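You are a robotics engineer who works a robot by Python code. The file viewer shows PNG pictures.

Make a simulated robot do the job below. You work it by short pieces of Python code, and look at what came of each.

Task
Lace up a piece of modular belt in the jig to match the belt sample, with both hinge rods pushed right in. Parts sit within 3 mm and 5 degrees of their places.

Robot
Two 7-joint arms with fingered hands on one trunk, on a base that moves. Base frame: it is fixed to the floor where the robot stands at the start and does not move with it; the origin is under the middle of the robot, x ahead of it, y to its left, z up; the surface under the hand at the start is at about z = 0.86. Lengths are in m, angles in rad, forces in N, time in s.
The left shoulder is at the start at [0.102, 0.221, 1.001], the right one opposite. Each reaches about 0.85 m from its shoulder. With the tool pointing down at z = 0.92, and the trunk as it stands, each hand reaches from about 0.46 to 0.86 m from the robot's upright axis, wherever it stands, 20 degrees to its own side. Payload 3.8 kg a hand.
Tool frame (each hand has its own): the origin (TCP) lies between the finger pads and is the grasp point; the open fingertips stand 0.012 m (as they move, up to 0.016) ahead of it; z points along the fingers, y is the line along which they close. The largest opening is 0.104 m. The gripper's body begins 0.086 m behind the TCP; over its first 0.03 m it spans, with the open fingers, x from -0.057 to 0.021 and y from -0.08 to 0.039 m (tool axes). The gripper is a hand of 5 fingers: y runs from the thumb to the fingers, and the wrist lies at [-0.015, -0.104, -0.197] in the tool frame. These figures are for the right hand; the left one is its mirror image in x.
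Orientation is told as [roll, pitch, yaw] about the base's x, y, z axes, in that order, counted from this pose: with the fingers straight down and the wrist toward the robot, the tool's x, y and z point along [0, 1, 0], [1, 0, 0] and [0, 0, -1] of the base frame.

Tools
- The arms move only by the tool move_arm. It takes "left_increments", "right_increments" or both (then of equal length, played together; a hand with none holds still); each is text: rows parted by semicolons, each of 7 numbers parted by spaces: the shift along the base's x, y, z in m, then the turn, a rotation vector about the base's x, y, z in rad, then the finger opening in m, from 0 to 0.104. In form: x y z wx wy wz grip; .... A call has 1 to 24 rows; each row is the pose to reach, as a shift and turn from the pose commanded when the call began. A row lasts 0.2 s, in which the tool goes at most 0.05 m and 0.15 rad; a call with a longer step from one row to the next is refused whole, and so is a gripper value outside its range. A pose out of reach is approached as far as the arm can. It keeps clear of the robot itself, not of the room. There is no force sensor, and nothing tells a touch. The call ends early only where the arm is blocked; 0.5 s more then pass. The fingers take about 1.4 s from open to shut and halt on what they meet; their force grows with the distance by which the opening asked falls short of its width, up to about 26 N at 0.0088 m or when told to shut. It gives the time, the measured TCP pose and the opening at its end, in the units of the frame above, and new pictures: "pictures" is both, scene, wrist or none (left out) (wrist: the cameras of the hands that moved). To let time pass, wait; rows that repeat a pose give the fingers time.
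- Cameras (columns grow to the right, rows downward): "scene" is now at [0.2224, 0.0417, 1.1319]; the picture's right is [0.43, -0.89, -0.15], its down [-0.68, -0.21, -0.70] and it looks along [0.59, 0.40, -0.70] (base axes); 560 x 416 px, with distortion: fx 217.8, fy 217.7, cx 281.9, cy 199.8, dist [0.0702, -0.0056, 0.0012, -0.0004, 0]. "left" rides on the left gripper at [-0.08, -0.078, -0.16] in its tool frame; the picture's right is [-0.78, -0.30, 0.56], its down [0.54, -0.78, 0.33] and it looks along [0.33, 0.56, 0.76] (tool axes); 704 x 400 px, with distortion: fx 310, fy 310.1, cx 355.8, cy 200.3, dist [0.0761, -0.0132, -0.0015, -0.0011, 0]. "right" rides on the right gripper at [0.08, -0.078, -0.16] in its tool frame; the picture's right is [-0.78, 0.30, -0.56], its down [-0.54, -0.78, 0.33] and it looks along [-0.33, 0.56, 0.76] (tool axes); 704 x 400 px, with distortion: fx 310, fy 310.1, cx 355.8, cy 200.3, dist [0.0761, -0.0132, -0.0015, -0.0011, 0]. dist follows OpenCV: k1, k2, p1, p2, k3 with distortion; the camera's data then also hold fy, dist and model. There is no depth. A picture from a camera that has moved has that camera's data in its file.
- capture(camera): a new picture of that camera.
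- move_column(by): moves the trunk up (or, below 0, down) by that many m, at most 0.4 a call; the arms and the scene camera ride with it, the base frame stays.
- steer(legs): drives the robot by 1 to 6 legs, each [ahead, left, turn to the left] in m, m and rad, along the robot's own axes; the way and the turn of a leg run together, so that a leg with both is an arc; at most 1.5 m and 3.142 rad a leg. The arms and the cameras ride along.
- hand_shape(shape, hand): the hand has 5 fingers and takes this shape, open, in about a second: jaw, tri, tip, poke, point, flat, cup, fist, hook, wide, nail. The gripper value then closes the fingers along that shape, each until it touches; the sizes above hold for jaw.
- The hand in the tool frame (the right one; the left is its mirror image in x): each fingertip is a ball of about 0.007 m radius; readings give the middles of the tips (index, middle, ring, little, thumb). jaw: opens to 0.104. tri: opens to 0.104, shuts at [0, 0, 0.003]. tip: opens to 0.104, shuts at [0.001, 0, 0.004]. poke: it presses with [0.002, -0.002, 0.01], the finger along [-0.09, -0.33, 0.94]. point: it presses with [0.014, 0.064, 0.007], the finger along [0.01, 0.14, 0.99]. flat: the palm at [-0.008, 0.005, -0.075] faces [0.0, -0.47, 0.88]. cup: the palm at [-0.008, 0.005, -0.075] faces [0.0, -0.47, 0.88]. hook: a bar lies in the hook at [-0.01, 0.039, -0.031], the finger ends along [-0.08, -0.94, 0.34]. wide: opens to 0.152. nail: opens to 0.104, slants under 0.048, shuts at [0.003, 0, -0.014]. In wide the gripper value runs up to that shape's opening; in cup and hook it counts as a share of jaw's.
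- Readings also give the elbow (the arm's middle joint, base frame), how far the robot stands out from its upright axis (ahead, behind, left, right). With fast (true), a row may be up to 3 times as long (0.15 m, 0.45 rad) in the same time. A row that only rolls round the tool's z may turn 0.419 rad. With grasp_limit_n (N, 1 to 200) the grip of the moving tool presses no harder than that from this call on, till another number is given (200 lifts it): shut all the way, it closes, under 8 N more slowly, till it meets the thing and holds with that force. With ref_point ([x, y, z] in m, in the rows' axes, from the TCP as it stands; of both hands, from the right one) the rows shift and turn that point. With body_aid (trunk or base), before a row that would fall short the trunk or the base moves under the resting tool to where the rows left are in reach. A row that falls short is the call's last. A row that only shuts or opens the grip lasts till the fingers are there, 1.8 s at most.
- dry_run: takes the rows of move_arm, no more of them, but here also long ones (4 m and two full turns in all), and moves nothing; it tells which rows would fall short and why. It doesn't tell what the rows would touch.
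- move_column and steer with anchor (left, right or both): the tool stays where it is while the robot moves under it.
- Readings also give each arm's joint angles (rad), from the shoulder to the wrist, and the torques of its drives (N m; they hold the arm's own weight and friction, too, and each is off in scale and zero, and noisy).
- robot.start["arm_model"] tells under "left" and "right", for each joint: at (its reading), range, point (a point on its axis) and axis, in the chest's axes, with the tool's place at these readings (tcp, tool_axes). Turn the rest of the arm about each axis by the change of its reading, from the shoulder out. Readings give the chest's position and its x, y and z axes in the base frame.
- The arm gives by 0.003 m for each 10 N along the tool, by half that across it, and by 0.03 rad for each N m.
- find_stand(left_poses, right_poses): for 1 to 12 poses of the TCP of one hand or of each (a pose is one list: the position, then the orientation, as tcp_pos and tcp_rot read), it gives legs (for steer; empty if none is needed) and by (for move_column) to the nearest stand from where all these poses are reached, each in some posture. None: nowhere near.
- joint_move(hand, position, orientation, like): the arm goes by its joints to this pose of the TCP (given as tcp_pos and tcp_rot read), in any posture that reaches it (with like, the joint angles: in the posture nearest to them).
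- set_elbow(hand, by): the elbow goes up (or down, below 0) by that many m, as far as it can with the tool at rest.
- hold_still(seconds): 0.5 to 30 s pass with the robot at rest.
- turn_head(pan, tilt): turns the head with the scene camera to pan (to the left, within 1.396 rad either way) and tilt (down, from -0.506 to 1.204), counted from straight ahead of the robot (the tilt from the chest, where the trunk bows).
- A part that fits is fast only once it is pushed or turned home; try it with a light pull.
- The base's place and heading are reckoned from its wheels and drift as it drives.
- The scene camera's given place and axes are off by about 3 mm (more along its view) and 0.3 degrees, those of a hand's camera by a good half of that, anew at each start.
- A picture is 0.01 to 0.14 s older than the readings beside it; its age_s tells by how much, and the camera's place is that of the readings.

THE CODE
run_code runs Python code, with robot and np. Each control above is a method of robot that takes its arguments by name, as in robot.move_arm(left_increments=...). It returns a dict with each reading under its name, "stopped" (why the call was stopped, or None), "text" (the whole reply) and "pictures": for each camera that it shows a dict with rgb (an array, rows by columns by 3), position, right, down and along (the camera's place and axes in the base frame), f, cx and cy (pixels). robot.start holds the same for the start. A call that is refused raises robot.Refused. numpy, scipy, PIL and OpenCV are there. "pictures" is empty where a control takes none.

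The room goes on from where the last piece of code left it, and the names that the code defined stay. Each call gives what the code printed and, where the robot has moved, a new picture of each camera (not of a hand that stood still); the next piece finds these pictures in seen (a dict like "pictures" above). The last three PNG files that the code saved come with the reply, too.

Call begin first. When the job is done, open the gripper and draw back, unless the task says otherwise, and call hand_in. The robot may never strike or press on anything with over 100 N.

Request:
begin()

```text
The code runs in /workdir/runs/start0.
time: 0.0
left_tcp_pos: [0.3837, 0.4416, 1.1831]
left_tcp_rot: [0.001, 0.001, 0.0]
left_opening: 0.1035
left_shape: jaw
left_fingertips: [[-0.0062, 0.0586, 0.0028], [0.0114, 0.0591, 0.0046], [0.0284, 0.0597, -0.0006], [0.0432, 0.0573, -0.0189], [-0.0001, -0.0588, 0.0025]]
left_joint angles: [0.62, 1.887, 0.681, 1.574, 1.881, -1.862, 0.209]
left_joint torques: [3.43, 10.25, 4.02, -0.91, -0.1, 0.76, -0.01]
left_elbow: [0.0944, 0.4937, 1.1129]
right_tcp_pos: [0.4567, -0.0294, 1.1166]
right_tcp_rot: [0.0, 0.0, 0.0]
right_opening: 0.1037
right_shape: jaw
right_fingertips: [[0.0063, 0.0585, 0.0026], [-0.0111, 0.0593, 0.0044], [-0.0272, 0.0586, -0.0005], [-0.0428, 0.0571, -0.0184], [0.0, -0.0587, 0.0015]]
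right_joint angles: [2.36, 0.438, -1.075, 1.777, -1.663, 2.009, -1.866]
right_joint torques: [11.16, 0.25, 5.88, -1.79, -0.52, -0.16, -0.02]
right_elbow: [0.3418, -0.3213, 1.1402]
trunk travel left (down, up): [-0.1, 0.356]
robot x, y, heading: [-0.0005, 0.0027, 0.0]
stands out: [0.533, 0.316, 0.558, 0.393]
chest position: [0.0644, 0.0007, 1.0136]
chest axes: [[0.9459, 0.0, -0.3245], [0.0, 1.0, -0.0001], [0.3245, 0.0001, 0.9459]]
head pan, tilt: [0.473, 0.487]
at 0 s; pictures: scene, right, left
```

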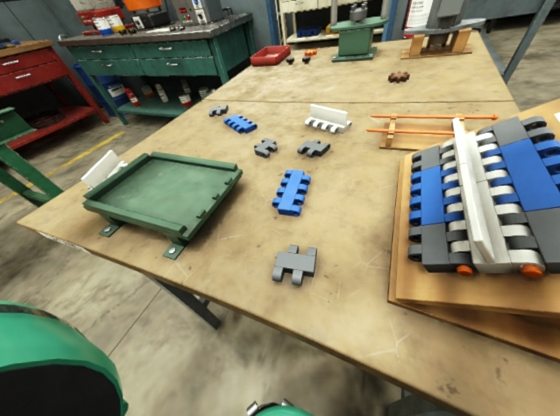

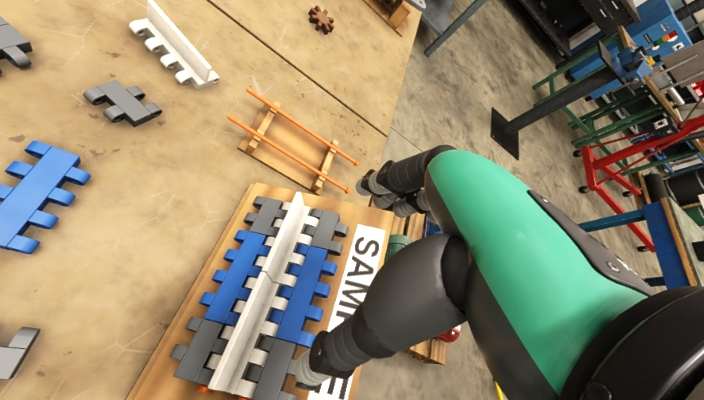

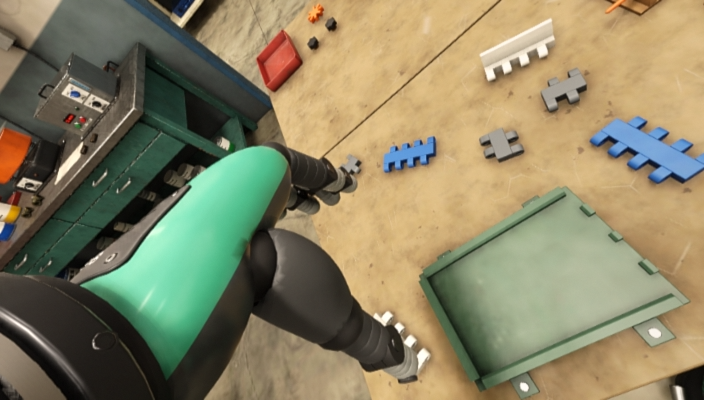

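```python
import cv2, numpy as np, json
from PIL import Image
def save(img,name,s=2,box=None):
    a=img
    if box is not None: a=a[box[1]:box[3],box[0]:box[2]]
    Image.fromarray(cv2.resize(np.ascontiguousarray(a),None,fx=s,fy=s,interpolation=cv2.INTER_CUBIC)).save(name)
P=robot.start['pictures']
for k in P:
    print(k,{kk:vv for kk,vv in P[k].items() if kk!='rgb'})
    save(P[k]['rgb'],k+'.png',2.5)
print({k:v for k,v in robot.start.items() if k not in('pictures','text')})
```

```text
scene {'position': array([0.2224, 0.0417, 1.1319]), 'right': array([ 0.4313, -0.89  , -0.1479]), 'down': array([-0.6804, -0.2133, -0.7011]), 'along': array([ 0.5924,  0.403 , -0.6976]), 'f': 217.8, 'cx': 281.9, 'cy': 199.8, 'fy': 217.7, 'dist': array([ 0.0702, -0.0056,  0.0012, -0.0004,  0.    ]), 'model': 'radial', 'age_s': 0.017}
right {'position': array([0.3804, 0.0505, 1.2765]), 'right': array([ 0.2967, -0.7758,  0.5569]), 'down': array([-0.7775, -0.5349, -0.3308]), 'along': array([ 0.5545, -0.3348, -0.7619]), 'f': 310.0, 'cx': 355.8, 'cy': 200.3, 'fy': 310.1, 'dist': array([ 0.0761, -0.0132, -0.0015, -0.0011,  0.    ]), 'model': 'radial', 'age_s': 0.038}
left {'position': array([0.3059, 0.3604, 1.3423]), 'right': array([-0.2971, -0.7771, -0.5548]), 'down': array([-0.7767,  0.5346, -0.333 ]), 'along': array([ 0.5554,  0.3321, -0.7624]), 'f': 310.0, 'cx': 355.8, 'cy': 200.3, 'fy': 310.1, 'dist': array([ 0.0761, -0.0132, -0.0015, -0.0011,  0.    ]), 'model': 'radial', 'age_s': 0.044}
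{'stopped': None, 'time': 0.0, 'left_tcp_pos': [0.3837, 0.4416, 1.1831], 'left_tcp_rot': [0.001, 0.001, 0.0], 'left_opening': 0.1035, 'left_shape': 'jaw', 'left_fingertips': [[-0.0062, 0.0586, 0.0028], [0.0114, 0.0591, 0.0046], [0.0284, 0.0597, -0.0006], [0.0432, 0.0573, -0.0189], [-0.0001, -0.0588, 0.0025]], 'left_joint angles': [0.62, 1.887, 0.681, 1.574, 1.881, -1.862, 0.209], 'left_joint torques': [3.43, 10.25, 4.02, -0.91, -0.1, 0.76, -0.01], 'left_elbow': [0.0944, 0.4937, 1.1129], 'right_tcp_pos': [0.4567, -0.0294, 1.1166], 'right_tcp_rot': [0.0, 0.0, 0.0], 'right_opening': 0.1037, 'right_shape': 'jaw', 'right_fingertips': [[0.0063, 0.0585, 0.0026], [-0.0111, 0.0593, 0.0044], [-0.0272, 0.0586, -0.0005], [-0.0428, 0.0571, -0.0184], [0.0, -0.0587, 0.0015]], 'right_joint angles': [2.36, 0.438, -1.075, 1.777, -1.663, 2.009, -1.866], 'right_joint torques': [11.16, 0.25, 5.88, -1.79, -0.52, -0.16, -0.02], 'right_elbow': [0.3418, -0.3213, 1.1402], 'trunk travel left (down, up)': [-0.1, 0.356], 'robot x, y, heading': [-0.0005, 0.0027, 0.0], 'stands out': [0.533, 0.316, 0.558, 0.393], 'chest position': [0.0644, 0.0007, 1.0136], 'chest axes': [[0.9459, 0.0, -0.3245], [0.0, 1.0, -0.0001], [0.3245, 0.0001, 0.9459]], 'head pan, tilt': [0.473, 0.487], 'arm_model': {'left': {'at': [0.61942, 1.88722, 0.68068, 1.57411, 1.88181, -1.86296, 0.20909], 'range': [[-1.15192, 2.96706], [-0.40143, 2.56563], [-2.56563, 2.56563], [0.03491, 2.51327], [-2.86234, 2.86234], [-2.00713, 2.00713], [-3.00197, 3.00197]], 'point': [[0.0396, 0.152, 0.0002], [0.0396, 0.221, 0.0002], [0.0238, 0.3043, 0.0224], [-0.0047, 0.4927, 0.1019], [0.02, 0.4999, 0.2079], [0.0838, 0.4555, 0.417], [0.1293, 0.4555, 0.3862]], 'axis': [[0.0, -1.0, -0.0001], [0.8141, 0.0, 0.5808], [0.1807, -0.9503, -0.2534], [0.9412, 0.2419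, -0.2358], [-0.286, 0.1991, -0.9373], [-0.1169, -0.9781, -0.1721], [-0.8284, 0.0005, 0.5601]], 'slides': [False, False, False, False, False, False, False], 'tcp': [0.2466, 0.4404, 0.2643], 'tool_axes': [[0.0007, 1.0, 0.0001], [0.9459, -0.0007, 0.3245], [0.3245, -0.0001, -0.9459]]}, 'right': {'at': [2.35951, 0.43738, -1.0746, 1.77657, -1.6633, 2.00905, -1.86576], 'range': [[-1.15192, 2.96706], [-0.40143, 2.56563], [-2.56563, 2.56563], [0.03491, 2.51327], [-2.86234, 2.86234], [-2.00713, 2.00713], [-3.00197, 3.00197]], 'point': [[0.0396, -0.1522, 0.0002], [0.0396, -0.2212, 0.0002], [0.0956, -0.2583, 0.0565], [0.2238, -0.3214, 0.2056], [0.2204, -0.2379, 0.2757], [0.1748, -0.0447, 0.3773], [0.2204, -0.0447, 0.3465]], 'axis': [[0.0, -1.0, -0.0001], [0.7097, 0.0001, -0.7045], [0.6382, -0.4237, 0.6428], [-0.7662, -0.4313, 0.4764], [-0.2042, 0.8663, 0.4558], [-0.536, 0.2907, -0.7926], [0.8284, 0.0001, -0.5601]], 'slides': [False, False, False, False, False, False, False], 'tcp': [0.3376, -0.0297, 0.2247], 'tool_axes': [[-0.0002, 1.0, 0.0], [0.9459, 0.0001, 0.3245], [0.3245, 0.0001, -0.9459]]}}}
at 0 s; pictures: scene.png, right.png, left.png
```

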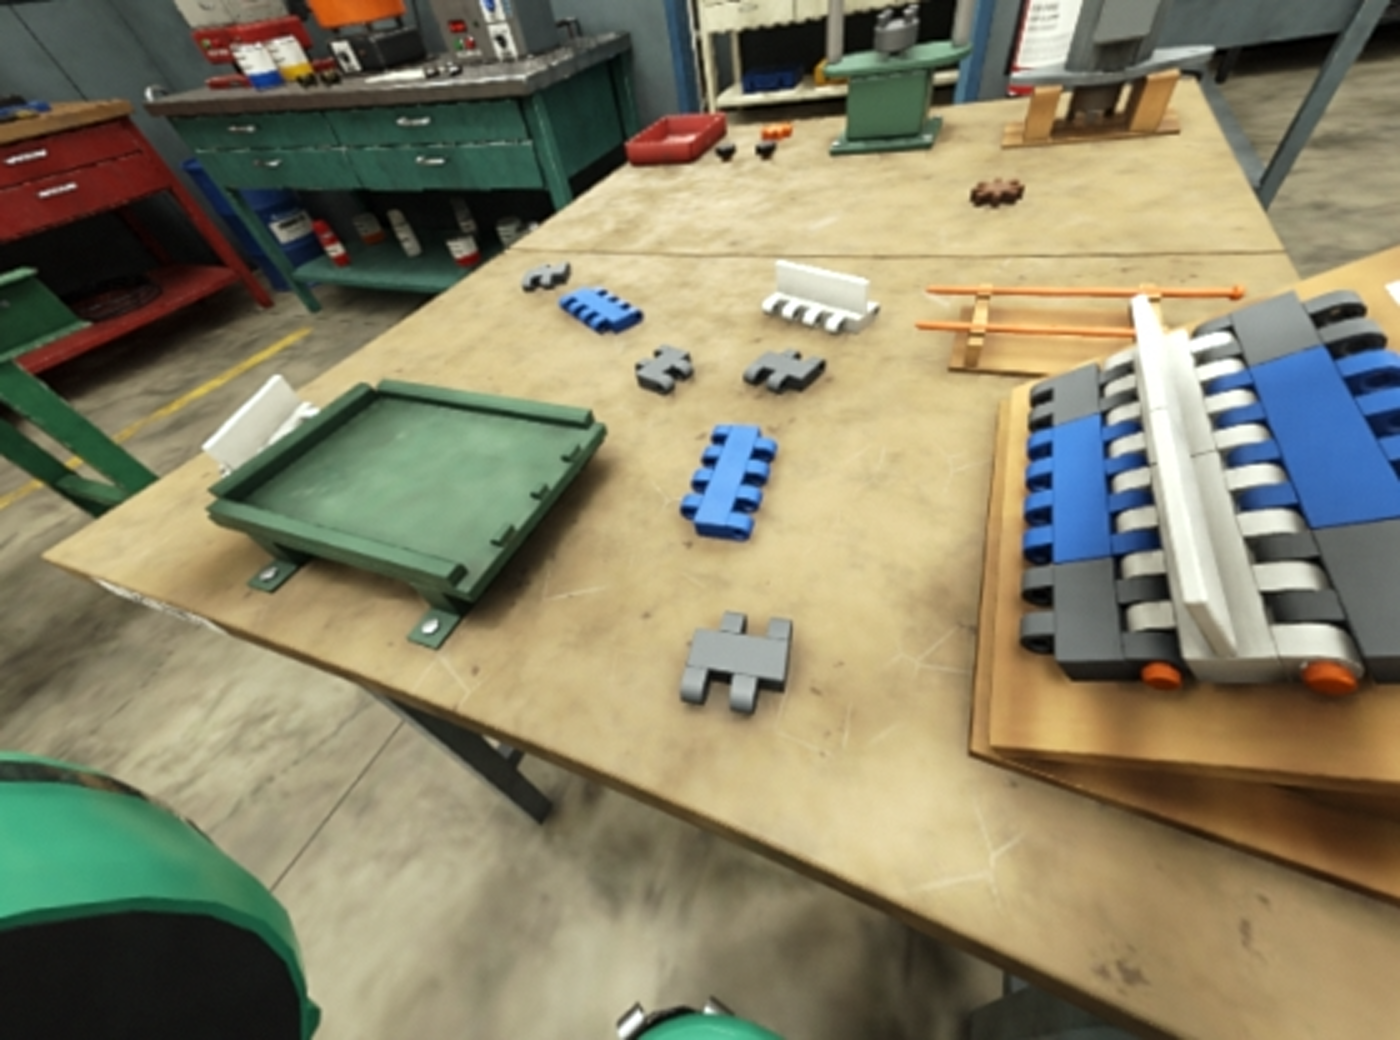

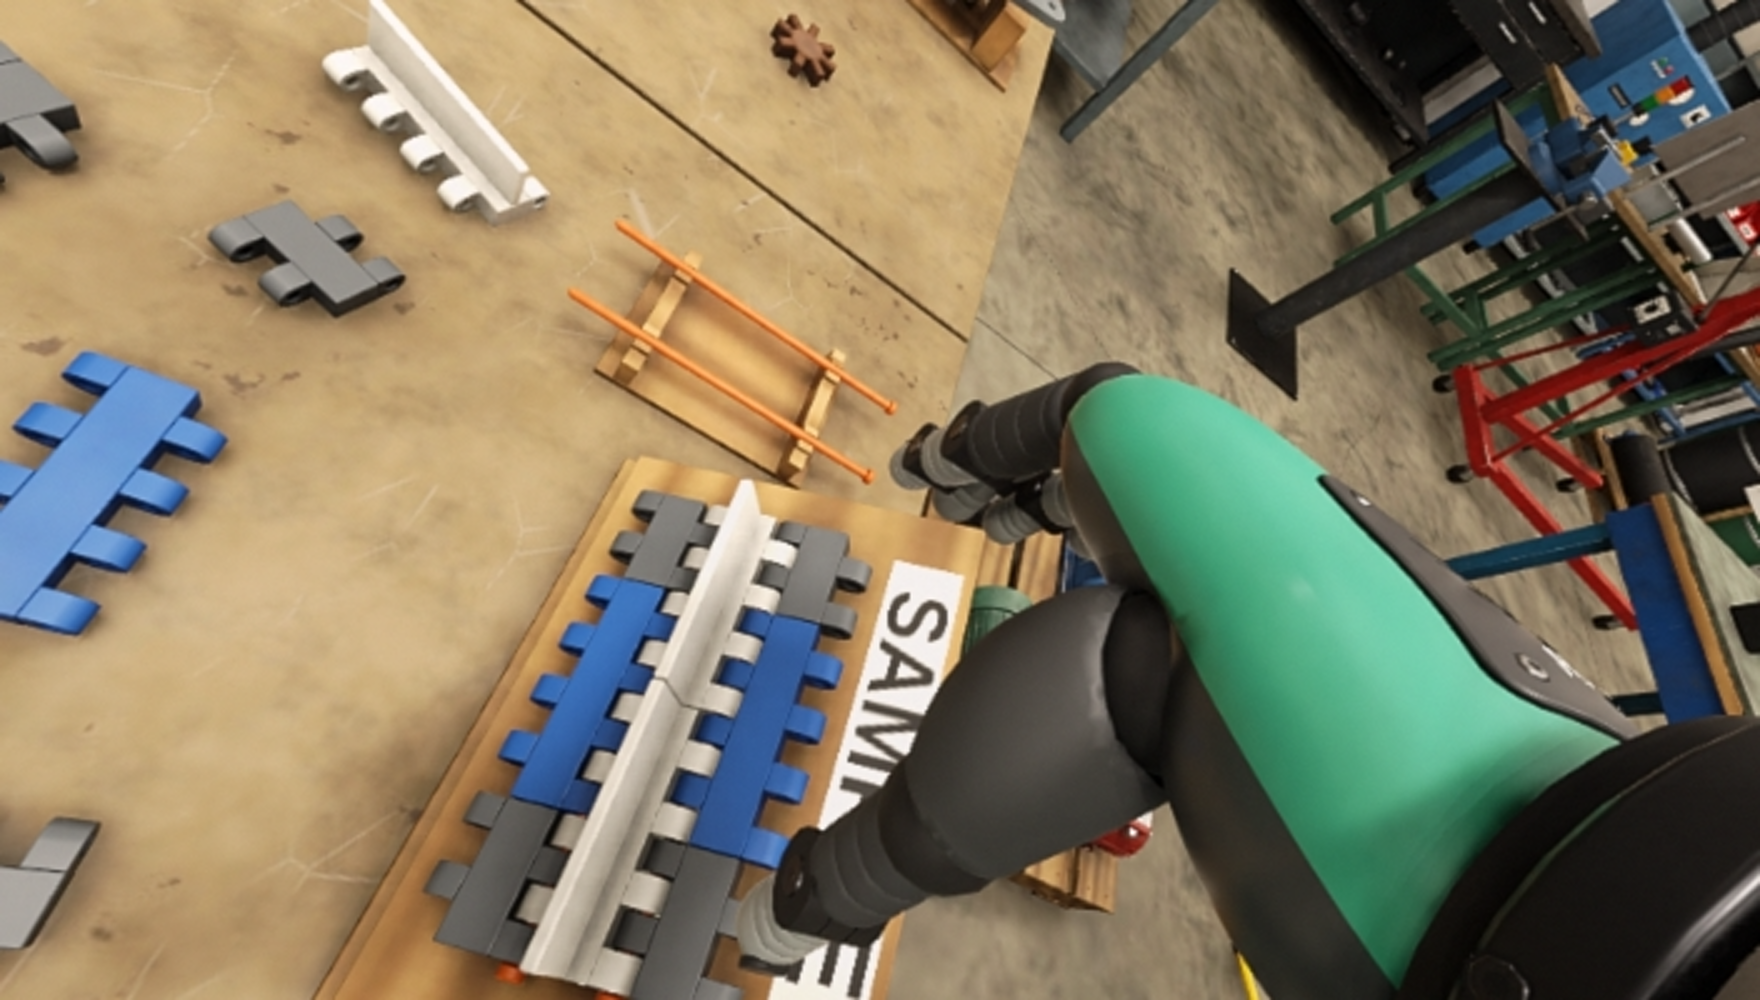

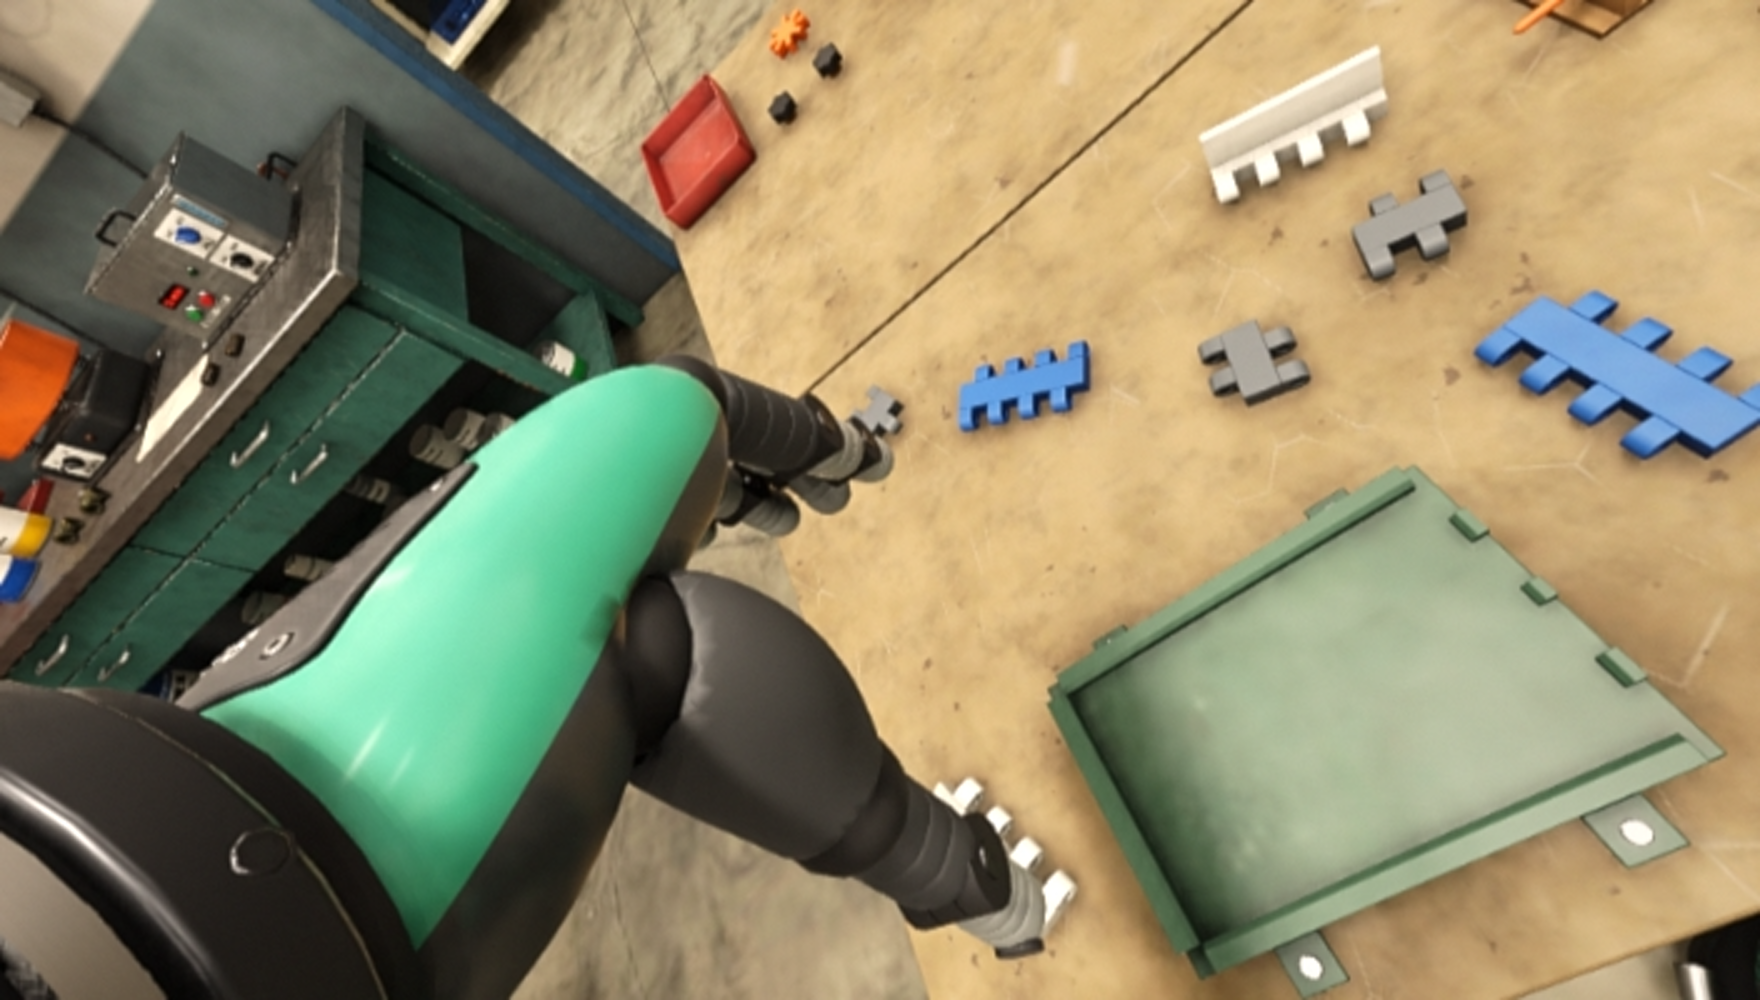

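```python
from scipy.spatial.transform import Rotation as Rot
def K(p): return np.array([[p['f'],0,p['cx']],[0,p.get('fy',p['f']),p['cy']],[0,0,1.]])
def Rc(p): return np.array([p['right'],p['down'],p['along']])
def proj(p,X):
    X=np.atleast_2d(np.asarray(X,float))
    c=(X-p['position'])@Rc(p).T
    z=np.maximum(c[:,2],1e-6)
    x=c[:,0]/z;y=c[:,1]/z
    k1,k2,p1,p2,k3=p['dist']
    r2=x*x+y*y
    d=1+k1*r2+k2*r2*r2+k3*r2**3
    xd=x*d+2*p1*x*y+p2*(r2+2*x*x); yd=y*d+p1*(r2+2*y*y)+2*p2*x*y
    uv=np.stack([p['f']*xd+p['cx'],p['fy']*yd+p['cy']],1)
    uv[(c[:,2]<0.01)|(r2>3.2)]=-1000
    return uv
def ray(p,uv):
    uv=np.atleast_2d(np.asarray(uv,float))
    n=cv2.undistortPointsIter(uv.reshape(-1,1,2),K(p),np.array(p['dist'],float),None,None,(3,50,1e-9)).reshape(-1,2)
    d=np.c_[n,np.ones(len(n))]@Rc(p)
    return d/np.linalg.norm(d,axis=1,keepdims=True)
def onz(p,uv,z):
    d=ray(p,uv); t=(z-p['position'][2])/d[:,2]
    return p['position']+d*t[:,None]
def tri(obs):
    A=np.zeros((3,3));b=np.zeros(3);L=[]
    for p,uv in obs:
        d=ray(p,uv)[0];M=np.eye(3)-np.outer(d,d);A+=M;b+=M@p['position'];L.append((M,p['position']))
    X=np.linalg.solve(A,b)
    return X,[float(np.linalg.norm(M@(X-o))) for M,o in L]
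def ortho(p,z,xr,yr,res=0.0005,grid=0.05,name=None):
    # image: up = +x, left = +y
    xs=np.arange(xr[1],xr[0],-res);ys=np.arange(yr[1],yr[0],-res)
    X,Y=np.meshgrid(xs,ys,indexing='ij')
    uv=proj(p,np.c_[X.ravel(),Y.ravel(),np.full(X.size,z)]).reshape(X.shape+(2,)).astype(np.float32)
    im=cv2.remap(p['rgb'],uv[...,0],uv[...,1],cv2.INTER_CUBIC)
    if grid:
        ov=im.copy()
        for gx in np.arange(np.ceil(xr[0]/grid)*grid,xr[1],grid):
            r=int(round((xr[1]-gx)/res));cv2.line(ov,(0,r),(im.shape[1],r),(255,0,255),1)
        for gy in np.arange(np.ceil(yr[0]/grid)*grid,yr[1],grid):
            c=int(round((yr[1]-gy)/res));cv2.line(ov,(c,0),(c,im.shape[0]),(255,0,255),1)
        im=cv2.addWeighted(im,0.7,ov,0.3,0)
        for gx in np.arange(np.ceil(xr[0]/grid)*grid,xr[1],grid):
            r=int(round((xr[1]-gx)/res));cv2.putText(im,'%.2f'%gx,(2,r-2),0,0.45,(255,255,0),1)
        for gy in np.arange(np.ceil(yr[0]/grid)*grid,yr[1],grid):
            c=int(round((yr[1]-gy)/res));cv2.putText(im,'%.2f'%gy,(c+2,12),0,0.45,(255,255,0),1)
    if name: Image.fromarray(im).save(name)
    return im
np.set_printoptions(precision=4,suppress=True,linewidth=160)
P0=P
S=lambda u,v:((u+.5)/2.5-.5,(v+.5)/2.5-.5)
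# triangulate some features
print('bolt R',tri([(P['scene'],S(430,626)),(P['left'],S(1637,831))]))
print('bolt L',tri([(P['scene'],S(268,574)),(P['left'],S(1311,966))]))
print('jig corner nearR',tri([(P['scene'],S(472,598)),(P['left'],S(1724,752))]))
print('jig corner farR',tri([(P['scene'],S(605,426)),(P['left'],S(1415,467))]))
print('jig corner nearL',tri([(P['scene'],S(208,508)),(P['left'],S(1203,975))]))
print('rod tip near',tri([(P['scene'],S(917,326)),(P['right'],S(570,291)),(P['left'],S(1515,31))]))
print('rod tip far',tri([(P['scene'],S(928,290)),(P['right'],S(617,223))]))
print('rod head far',tri([(P['scene'],S(1238,292)),(P['right'],S(891,407))]))
print('white top l',tri([(P['scene'],S(778,262)),(P['left'],S(1201,137))]))
print('white top r',tri([(P['scene'],S(868,281)),(P['left'],S(1380,47)),(P['right'],S(527,170))]))
print('sample head',tri([(P['scene'],S(1160,677)),(P['right'],S(509,973))]))
for k in P: ortho(P[k],0.81,(0.2,0.95),(-0.3,0.75),0.0008,name='o_'+k+'.png')
```

```text
bolt R (array([0.2969, 0.3065, 0.8715]), [0.0003797956720743223, 0.0003797956720741794])
bolt L (array([0.2879, 0.4485, 0.8736]), [0.0003741127386929601, 0.0003741127386929142])
jig corner nearR (array([0.3116, 0.2698, 0.8983]), [4.9074893100284135e-05, 4.9074893100441676e-05])
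jig corner farR (array([0.4625, 0.2797, 0.9023]), [0.0014433900960490176, 0.0014433900960488493])
jig corner nearL (array([0.2998, 0.4855, 0.9137]), [0.0015456361969125186, 0.0015456361969124334])
rod tip near (array([0.6565, 0.102 , 0.8918]), [0.0028925649840115097, 0.0016646227335184436, 0.0016216386273161902])
rod tip far (array([0.7071, 0.1036, 0.8994]), [0.0016512723897258153, 0.001651272389725784])
rod head far (array([ 0.7224, -0.0939,  0.8968]), [0.0019158244921331823, 0.0019158244921331736])
white top l (array([0.7249, 0.2452, 0.9092]), [0.0025640659363390175, 0.0025640659363392495])
white top r (array([0.6916, 0.1509, 0.9099]), [0.002810943993134095, 0.002064251671495532, 0.0010885943729232966])
sample head (array([ 0.3681, -0.0318,  0.9247]), [0.0010925453031645261, 0.0010925453031645413])
at 0 s; pictures: o_scene.png, o_right.png, o_left.png
```

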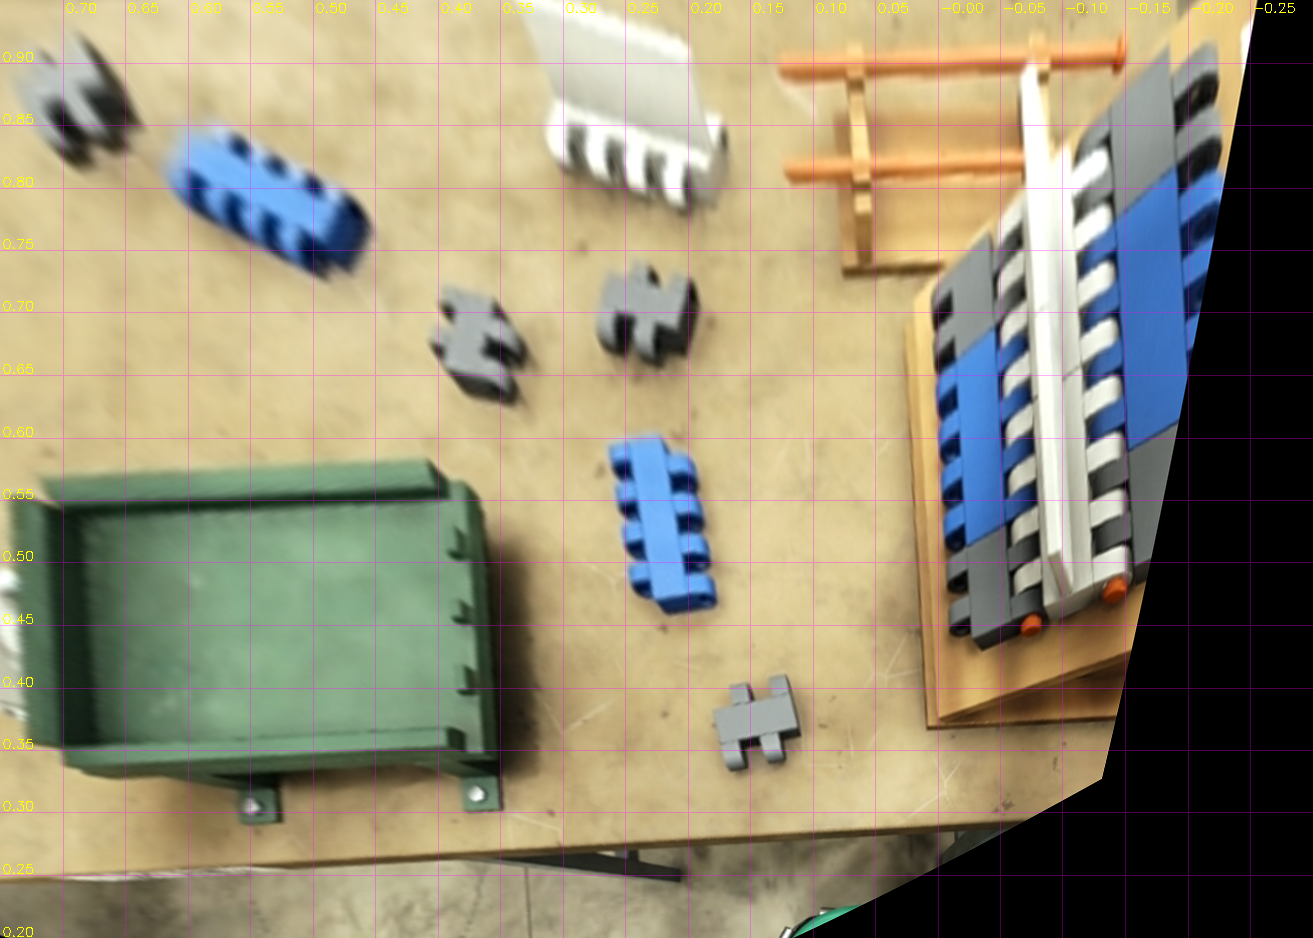

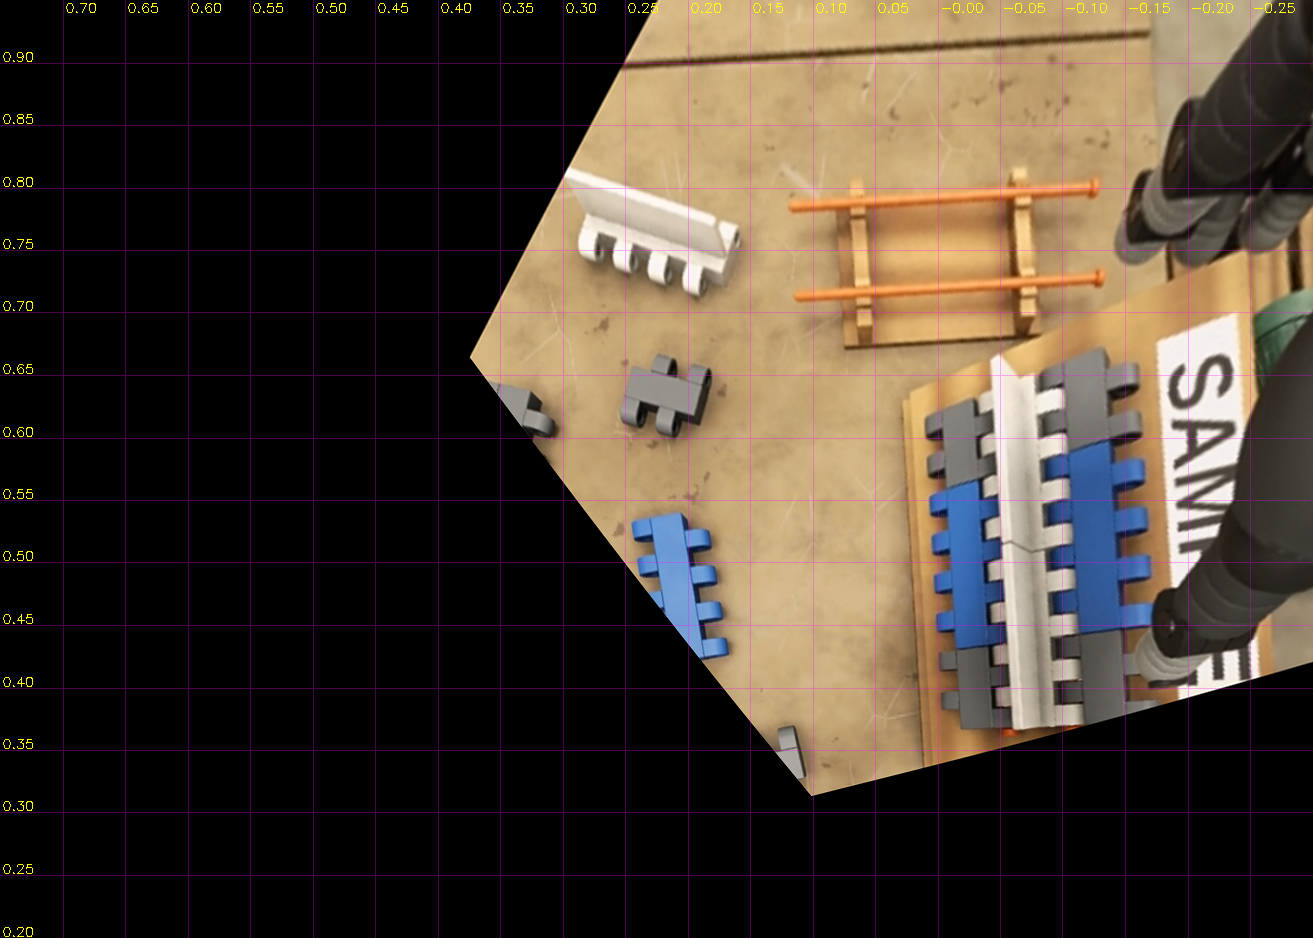

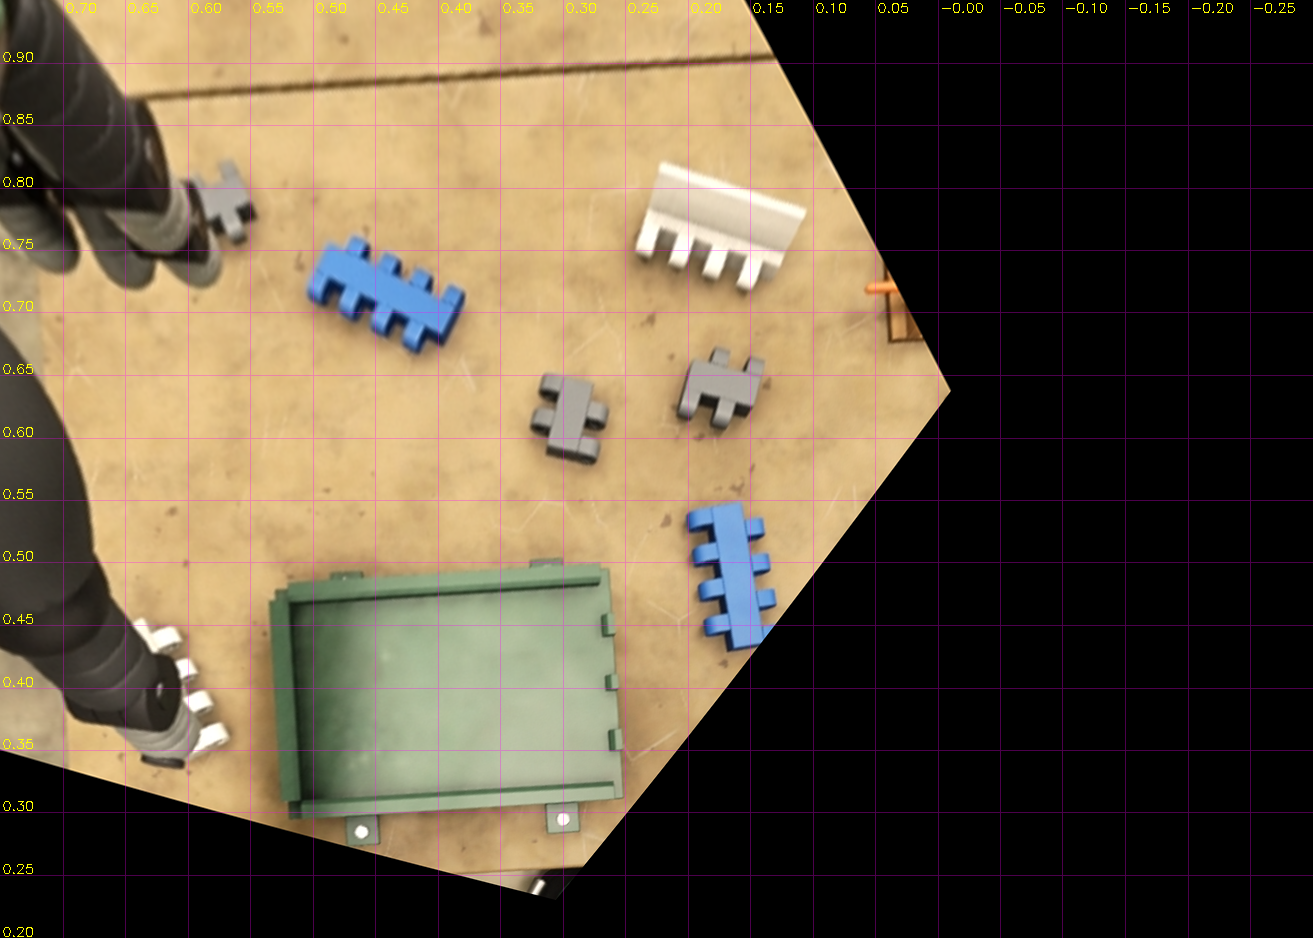

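```python
import time
R0=np.array([[0,1,0],[1,0,0],[0,0,-1.]]).T
def RT(rpy): return Rot.from_euler('xyz',rpy).as_matrix()@R0
def rpy_of(R): return Rot.from_matrix(R@R0.T).as_euler('xyz')
last=dict(robot.start)
cmd={h:dict(p=np.array(last[h+'_tcp_pos']),R=RT(last[h+'_tcp_rot']),g=0.104) for h in('left','right')}
LOG=[]   # pictures with readings
def upd(r):
    global last
    last={**last,**{k:v for k,v in r.items()}}
    for k,p in r.get('pictures',{}).items():
        p['cam']=k
        for h in('left','right'):
            p[h+'_p']=np.array(last[h+'_tcp_pos']);p[h+'_R']=RT(last[h+'_tcp_rot'])
            p[h+'_tips']=np.array(last[h+'_fingertips'])
        p['id']=len(LOG);LOG.append(p)
    if r.get('stopped'): print('STOPPED:',r['stopped'])
    return r
def sync(h=None):
    for hh in ([h] if h else ['left','right']):
        cmd[hh]['p']=np.array(last[hh+'_tcp_pos']);cmd[hh]['R']=RT(last[hh+'_tcp_rot'])
def st(h):
    print(h,'pos',np.array(last[h+'_tcp_pos']),'rot',np.array(last[h+'_tcp_rot']),'open',last[h+'_opening'],'| err mm',np.round((np.array(last[h+'_tcp_pos'])-cmd[h]['p'])*1000,1),'rot err',np.round(Rot.from_matrix(RT(last[h+'_tcp_rot'])@cmd[h]['R'].T).as_rotvec(),3),'t',last['time'])
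def interp(p0,Ra,g0,p1,Rb,g1,step,astep):
    rv=Rot.from_matrix(Rb@Ra.T).as_rotvec()
    n=int(max(1,np.ceil(np.linalg.norm(p1-p0)/step-1e-9),np.ceil(np.linalg.norm(rv)/astep-1e-9)))
    return [(p0+(p1-p0)*i/n,Rot.from_rotvec(rv*i/n).as_matrix()@Ra,g1) for i in range(1,n+1)]
def rows_txt(h,poses):
    c=cmd[h]
    return '; '.join(' '.join('%.5f'%v for v in list(p-c['p'])+list(Rot.from_matrix(R@c['R'].T).as_rotvec())+[g]) for p,R,g in poses)
def play(h,poses,pictures=None,**kw):
    r=None
    i=0
    while i<len(poses):
        ch=poses[i:i+24]
        # keep the turn of a call under 3 rad
        i+=len(ch)
        a={h+'_increments':rows_txt(h,ch)}
        if pictures and i>=len(poses): a['pictures']=pictures
        r=upd(robot.move_arm(**a,**kw))
        cmd[h]=dict(p=ch[-1][0].copy(),R=ch[-1][1].copy(),g=ch[-1][2])
        if r.get('stopped'):
            print(r['text'][:600]); sync(h); break
    return r
def go(h,p=None,R=None,g=None,d=None,step=0.035,astep=0.12,pictures=None,**kw):
    c=cmd[h]
    p=c['p'].copy() if p is None else np.array(p,float)
    if d is not None: p=p+np.array(d,float)
    R=c['R'] if R is None else (RT(R) if np.ndim(R)==1 else R)
    g=c['g'] if g is None else g
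    return play(h,interp(c['p'],c['R'],c['g'],p,R,g,step,astep),pictures,**kw)
def dry(h,pts):
    poses=[(np.array(p,float),(RT(R) if np.ndim(R)==1 else R),cmd[h]['g']) for p,R in pts]
    r=robot.dry_run(**{h+'_increments':rows_txt(h,poses)})
    return r['text']
def cap(c):
    r=upd(robot.capture(camera=c)); return r['pictures'][c]
r=go('right',p=[0.42,-0.14,1.08],pictures='wrist'); st('right'); print(r['text'])
save(r['pictures']['right']['rgb'],'a.png',2.5)
```

```text
right pos [ 0.4202 -0.1398  1.0797] rot [ 0.002 -0.002  0.002] open 0.1037 | err mm [ 0.2  0.2 -0.3] rot err [ 0.002 -0.002  0.002] t 1.4
time: 1.4
left_tcp_pos: [0.3834, 0.4415, 1.1831]
left_tcp_rot: [0.001, 0.001, 0.0]
left_opening: 0.1035
left_shape: jaw
left_fingertips: [[-0.0062, 0.0586, 0.0028], [0.0114, 0.0591, 0.0046], [0.0284, 0.0597, -0.0006], [0.0432, 0.0573, -0.0189], [-0.0001, -0.0588, 0.0025]]
left_joint angles: [0.62, 1.881, 0.679, 1.58, 1.878, -1.862, 0.211]
left_joint torques: [3.79, 9.93, 4.0, -0.47, -0.19, 0.72, -0.01]
left_elbow: [0.0944, 0.4937, 1.1129]
right_tcp_pos: [0.4202, -0.1398, 1.0797]
right_tcp_rot: [0.002, -0.002, 0.002]
right_opening: 0.1037
right_shape: jaw
right_fingertips: [[0.0063, 0.0585, 0.0026], [-0.0111, 0.0593, 0.0044], [-0.0272, 0.0586, -0.0005], [-0.0428, 0.0571, -0.0184], [0.0, -0.0587, 0.0015]]
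right_joint angles: [2.473, 0.929, -1.208, 2.128, -1.443, 1.85, -1.932]
right_joint torques: [7.93, -2.61, 5.12, -3.02, -0.63, -0.11, 0.05]
right_elbow: [0.2608, -0.4402, 1.1185]
right joints allow a turn about the tool's z of: [0.873, -1.047]
trunk travel left (down, up): [-0.1, 0.356]
robot x, y, heading: [-0.0005, 0.0027, 0.0]
stands out: [0.496, 0.316, 0.559, 0.508]
chest position: [0.0632, -0.0002, 1.0149]
chest axes: [[0.9467, 0.0, -0.3222], [-0.0001, 1.0, -0.0001], [0.3222, 0.0001, 0.9467]]
head pan, tilt: [0.473, 0.487]
at 1 s; pictures: scene, right, a.png
```

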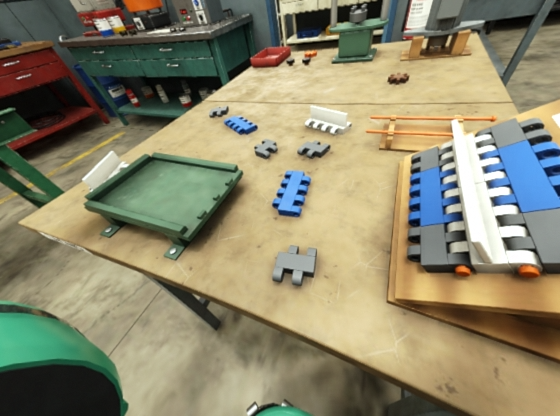

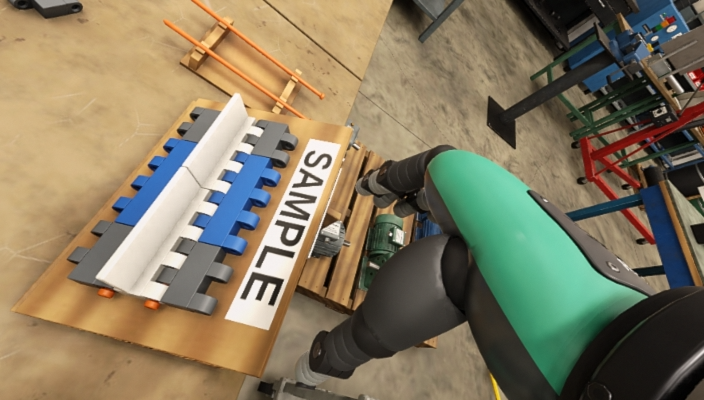

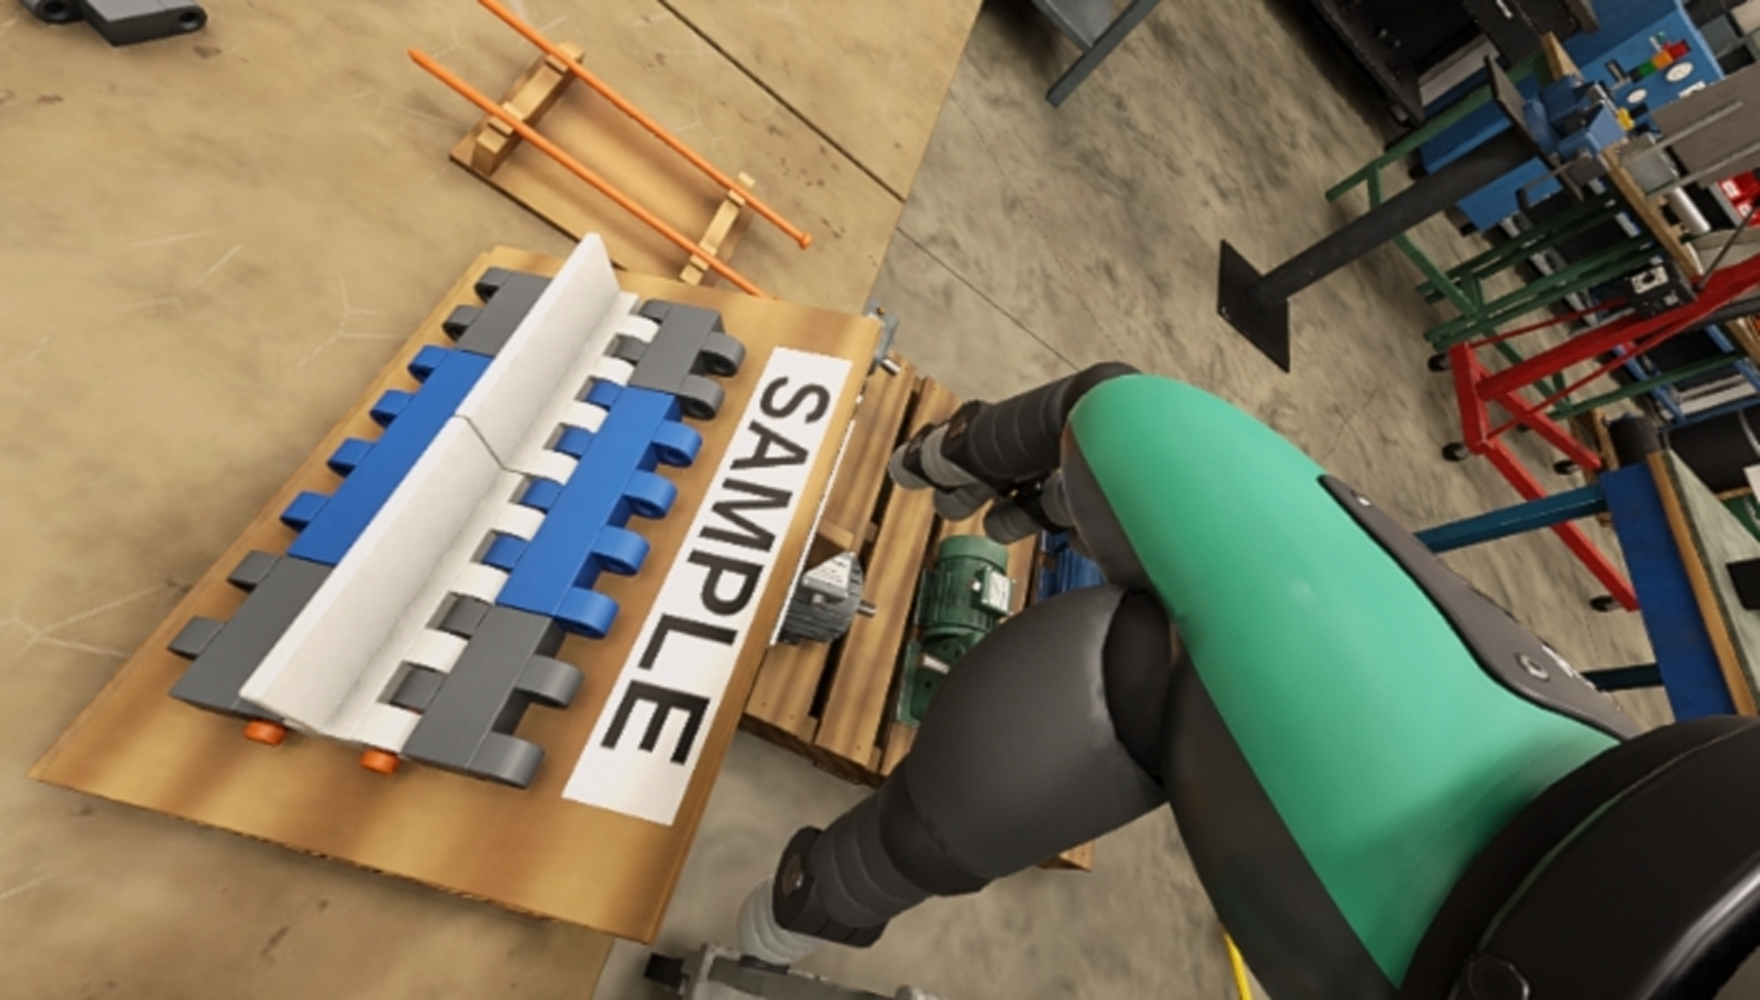

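```python
views=[]
r=go('left',p=[0.42,0.44,1.02],pictures='wrist'); st('left'); views.append(r['pictures']['left'])
save(views[-1]['rgb'],'a.png',2.5)
r=go('left',p=[0.45,0.30,0.99],pictures='wrist'); st('left'); views.append(r['pictures']['left'])
save(views[-1]['rgb'],'b.png',2.5)
print([v['id'] for v in views])
```

```text
left pos [0.4209 0.4387 1.0198] rot [0.001 0.001 0.   ] open 0.1035 | err mm [ 0.9 -1.3 -0.2] rot err [0. 0. 0.] t 2.8
left pos [0.4518 0.2982 0.9896] rot [0.003 0.003 0.   ] open 0.1035 | err mm [ 1.8 -1.8 -0.4] rot err [ 0.002  0.002 -0.   ] t 4.4
[1, 2]
at 4 s; pictures: scene, left, a.png, b.png
```

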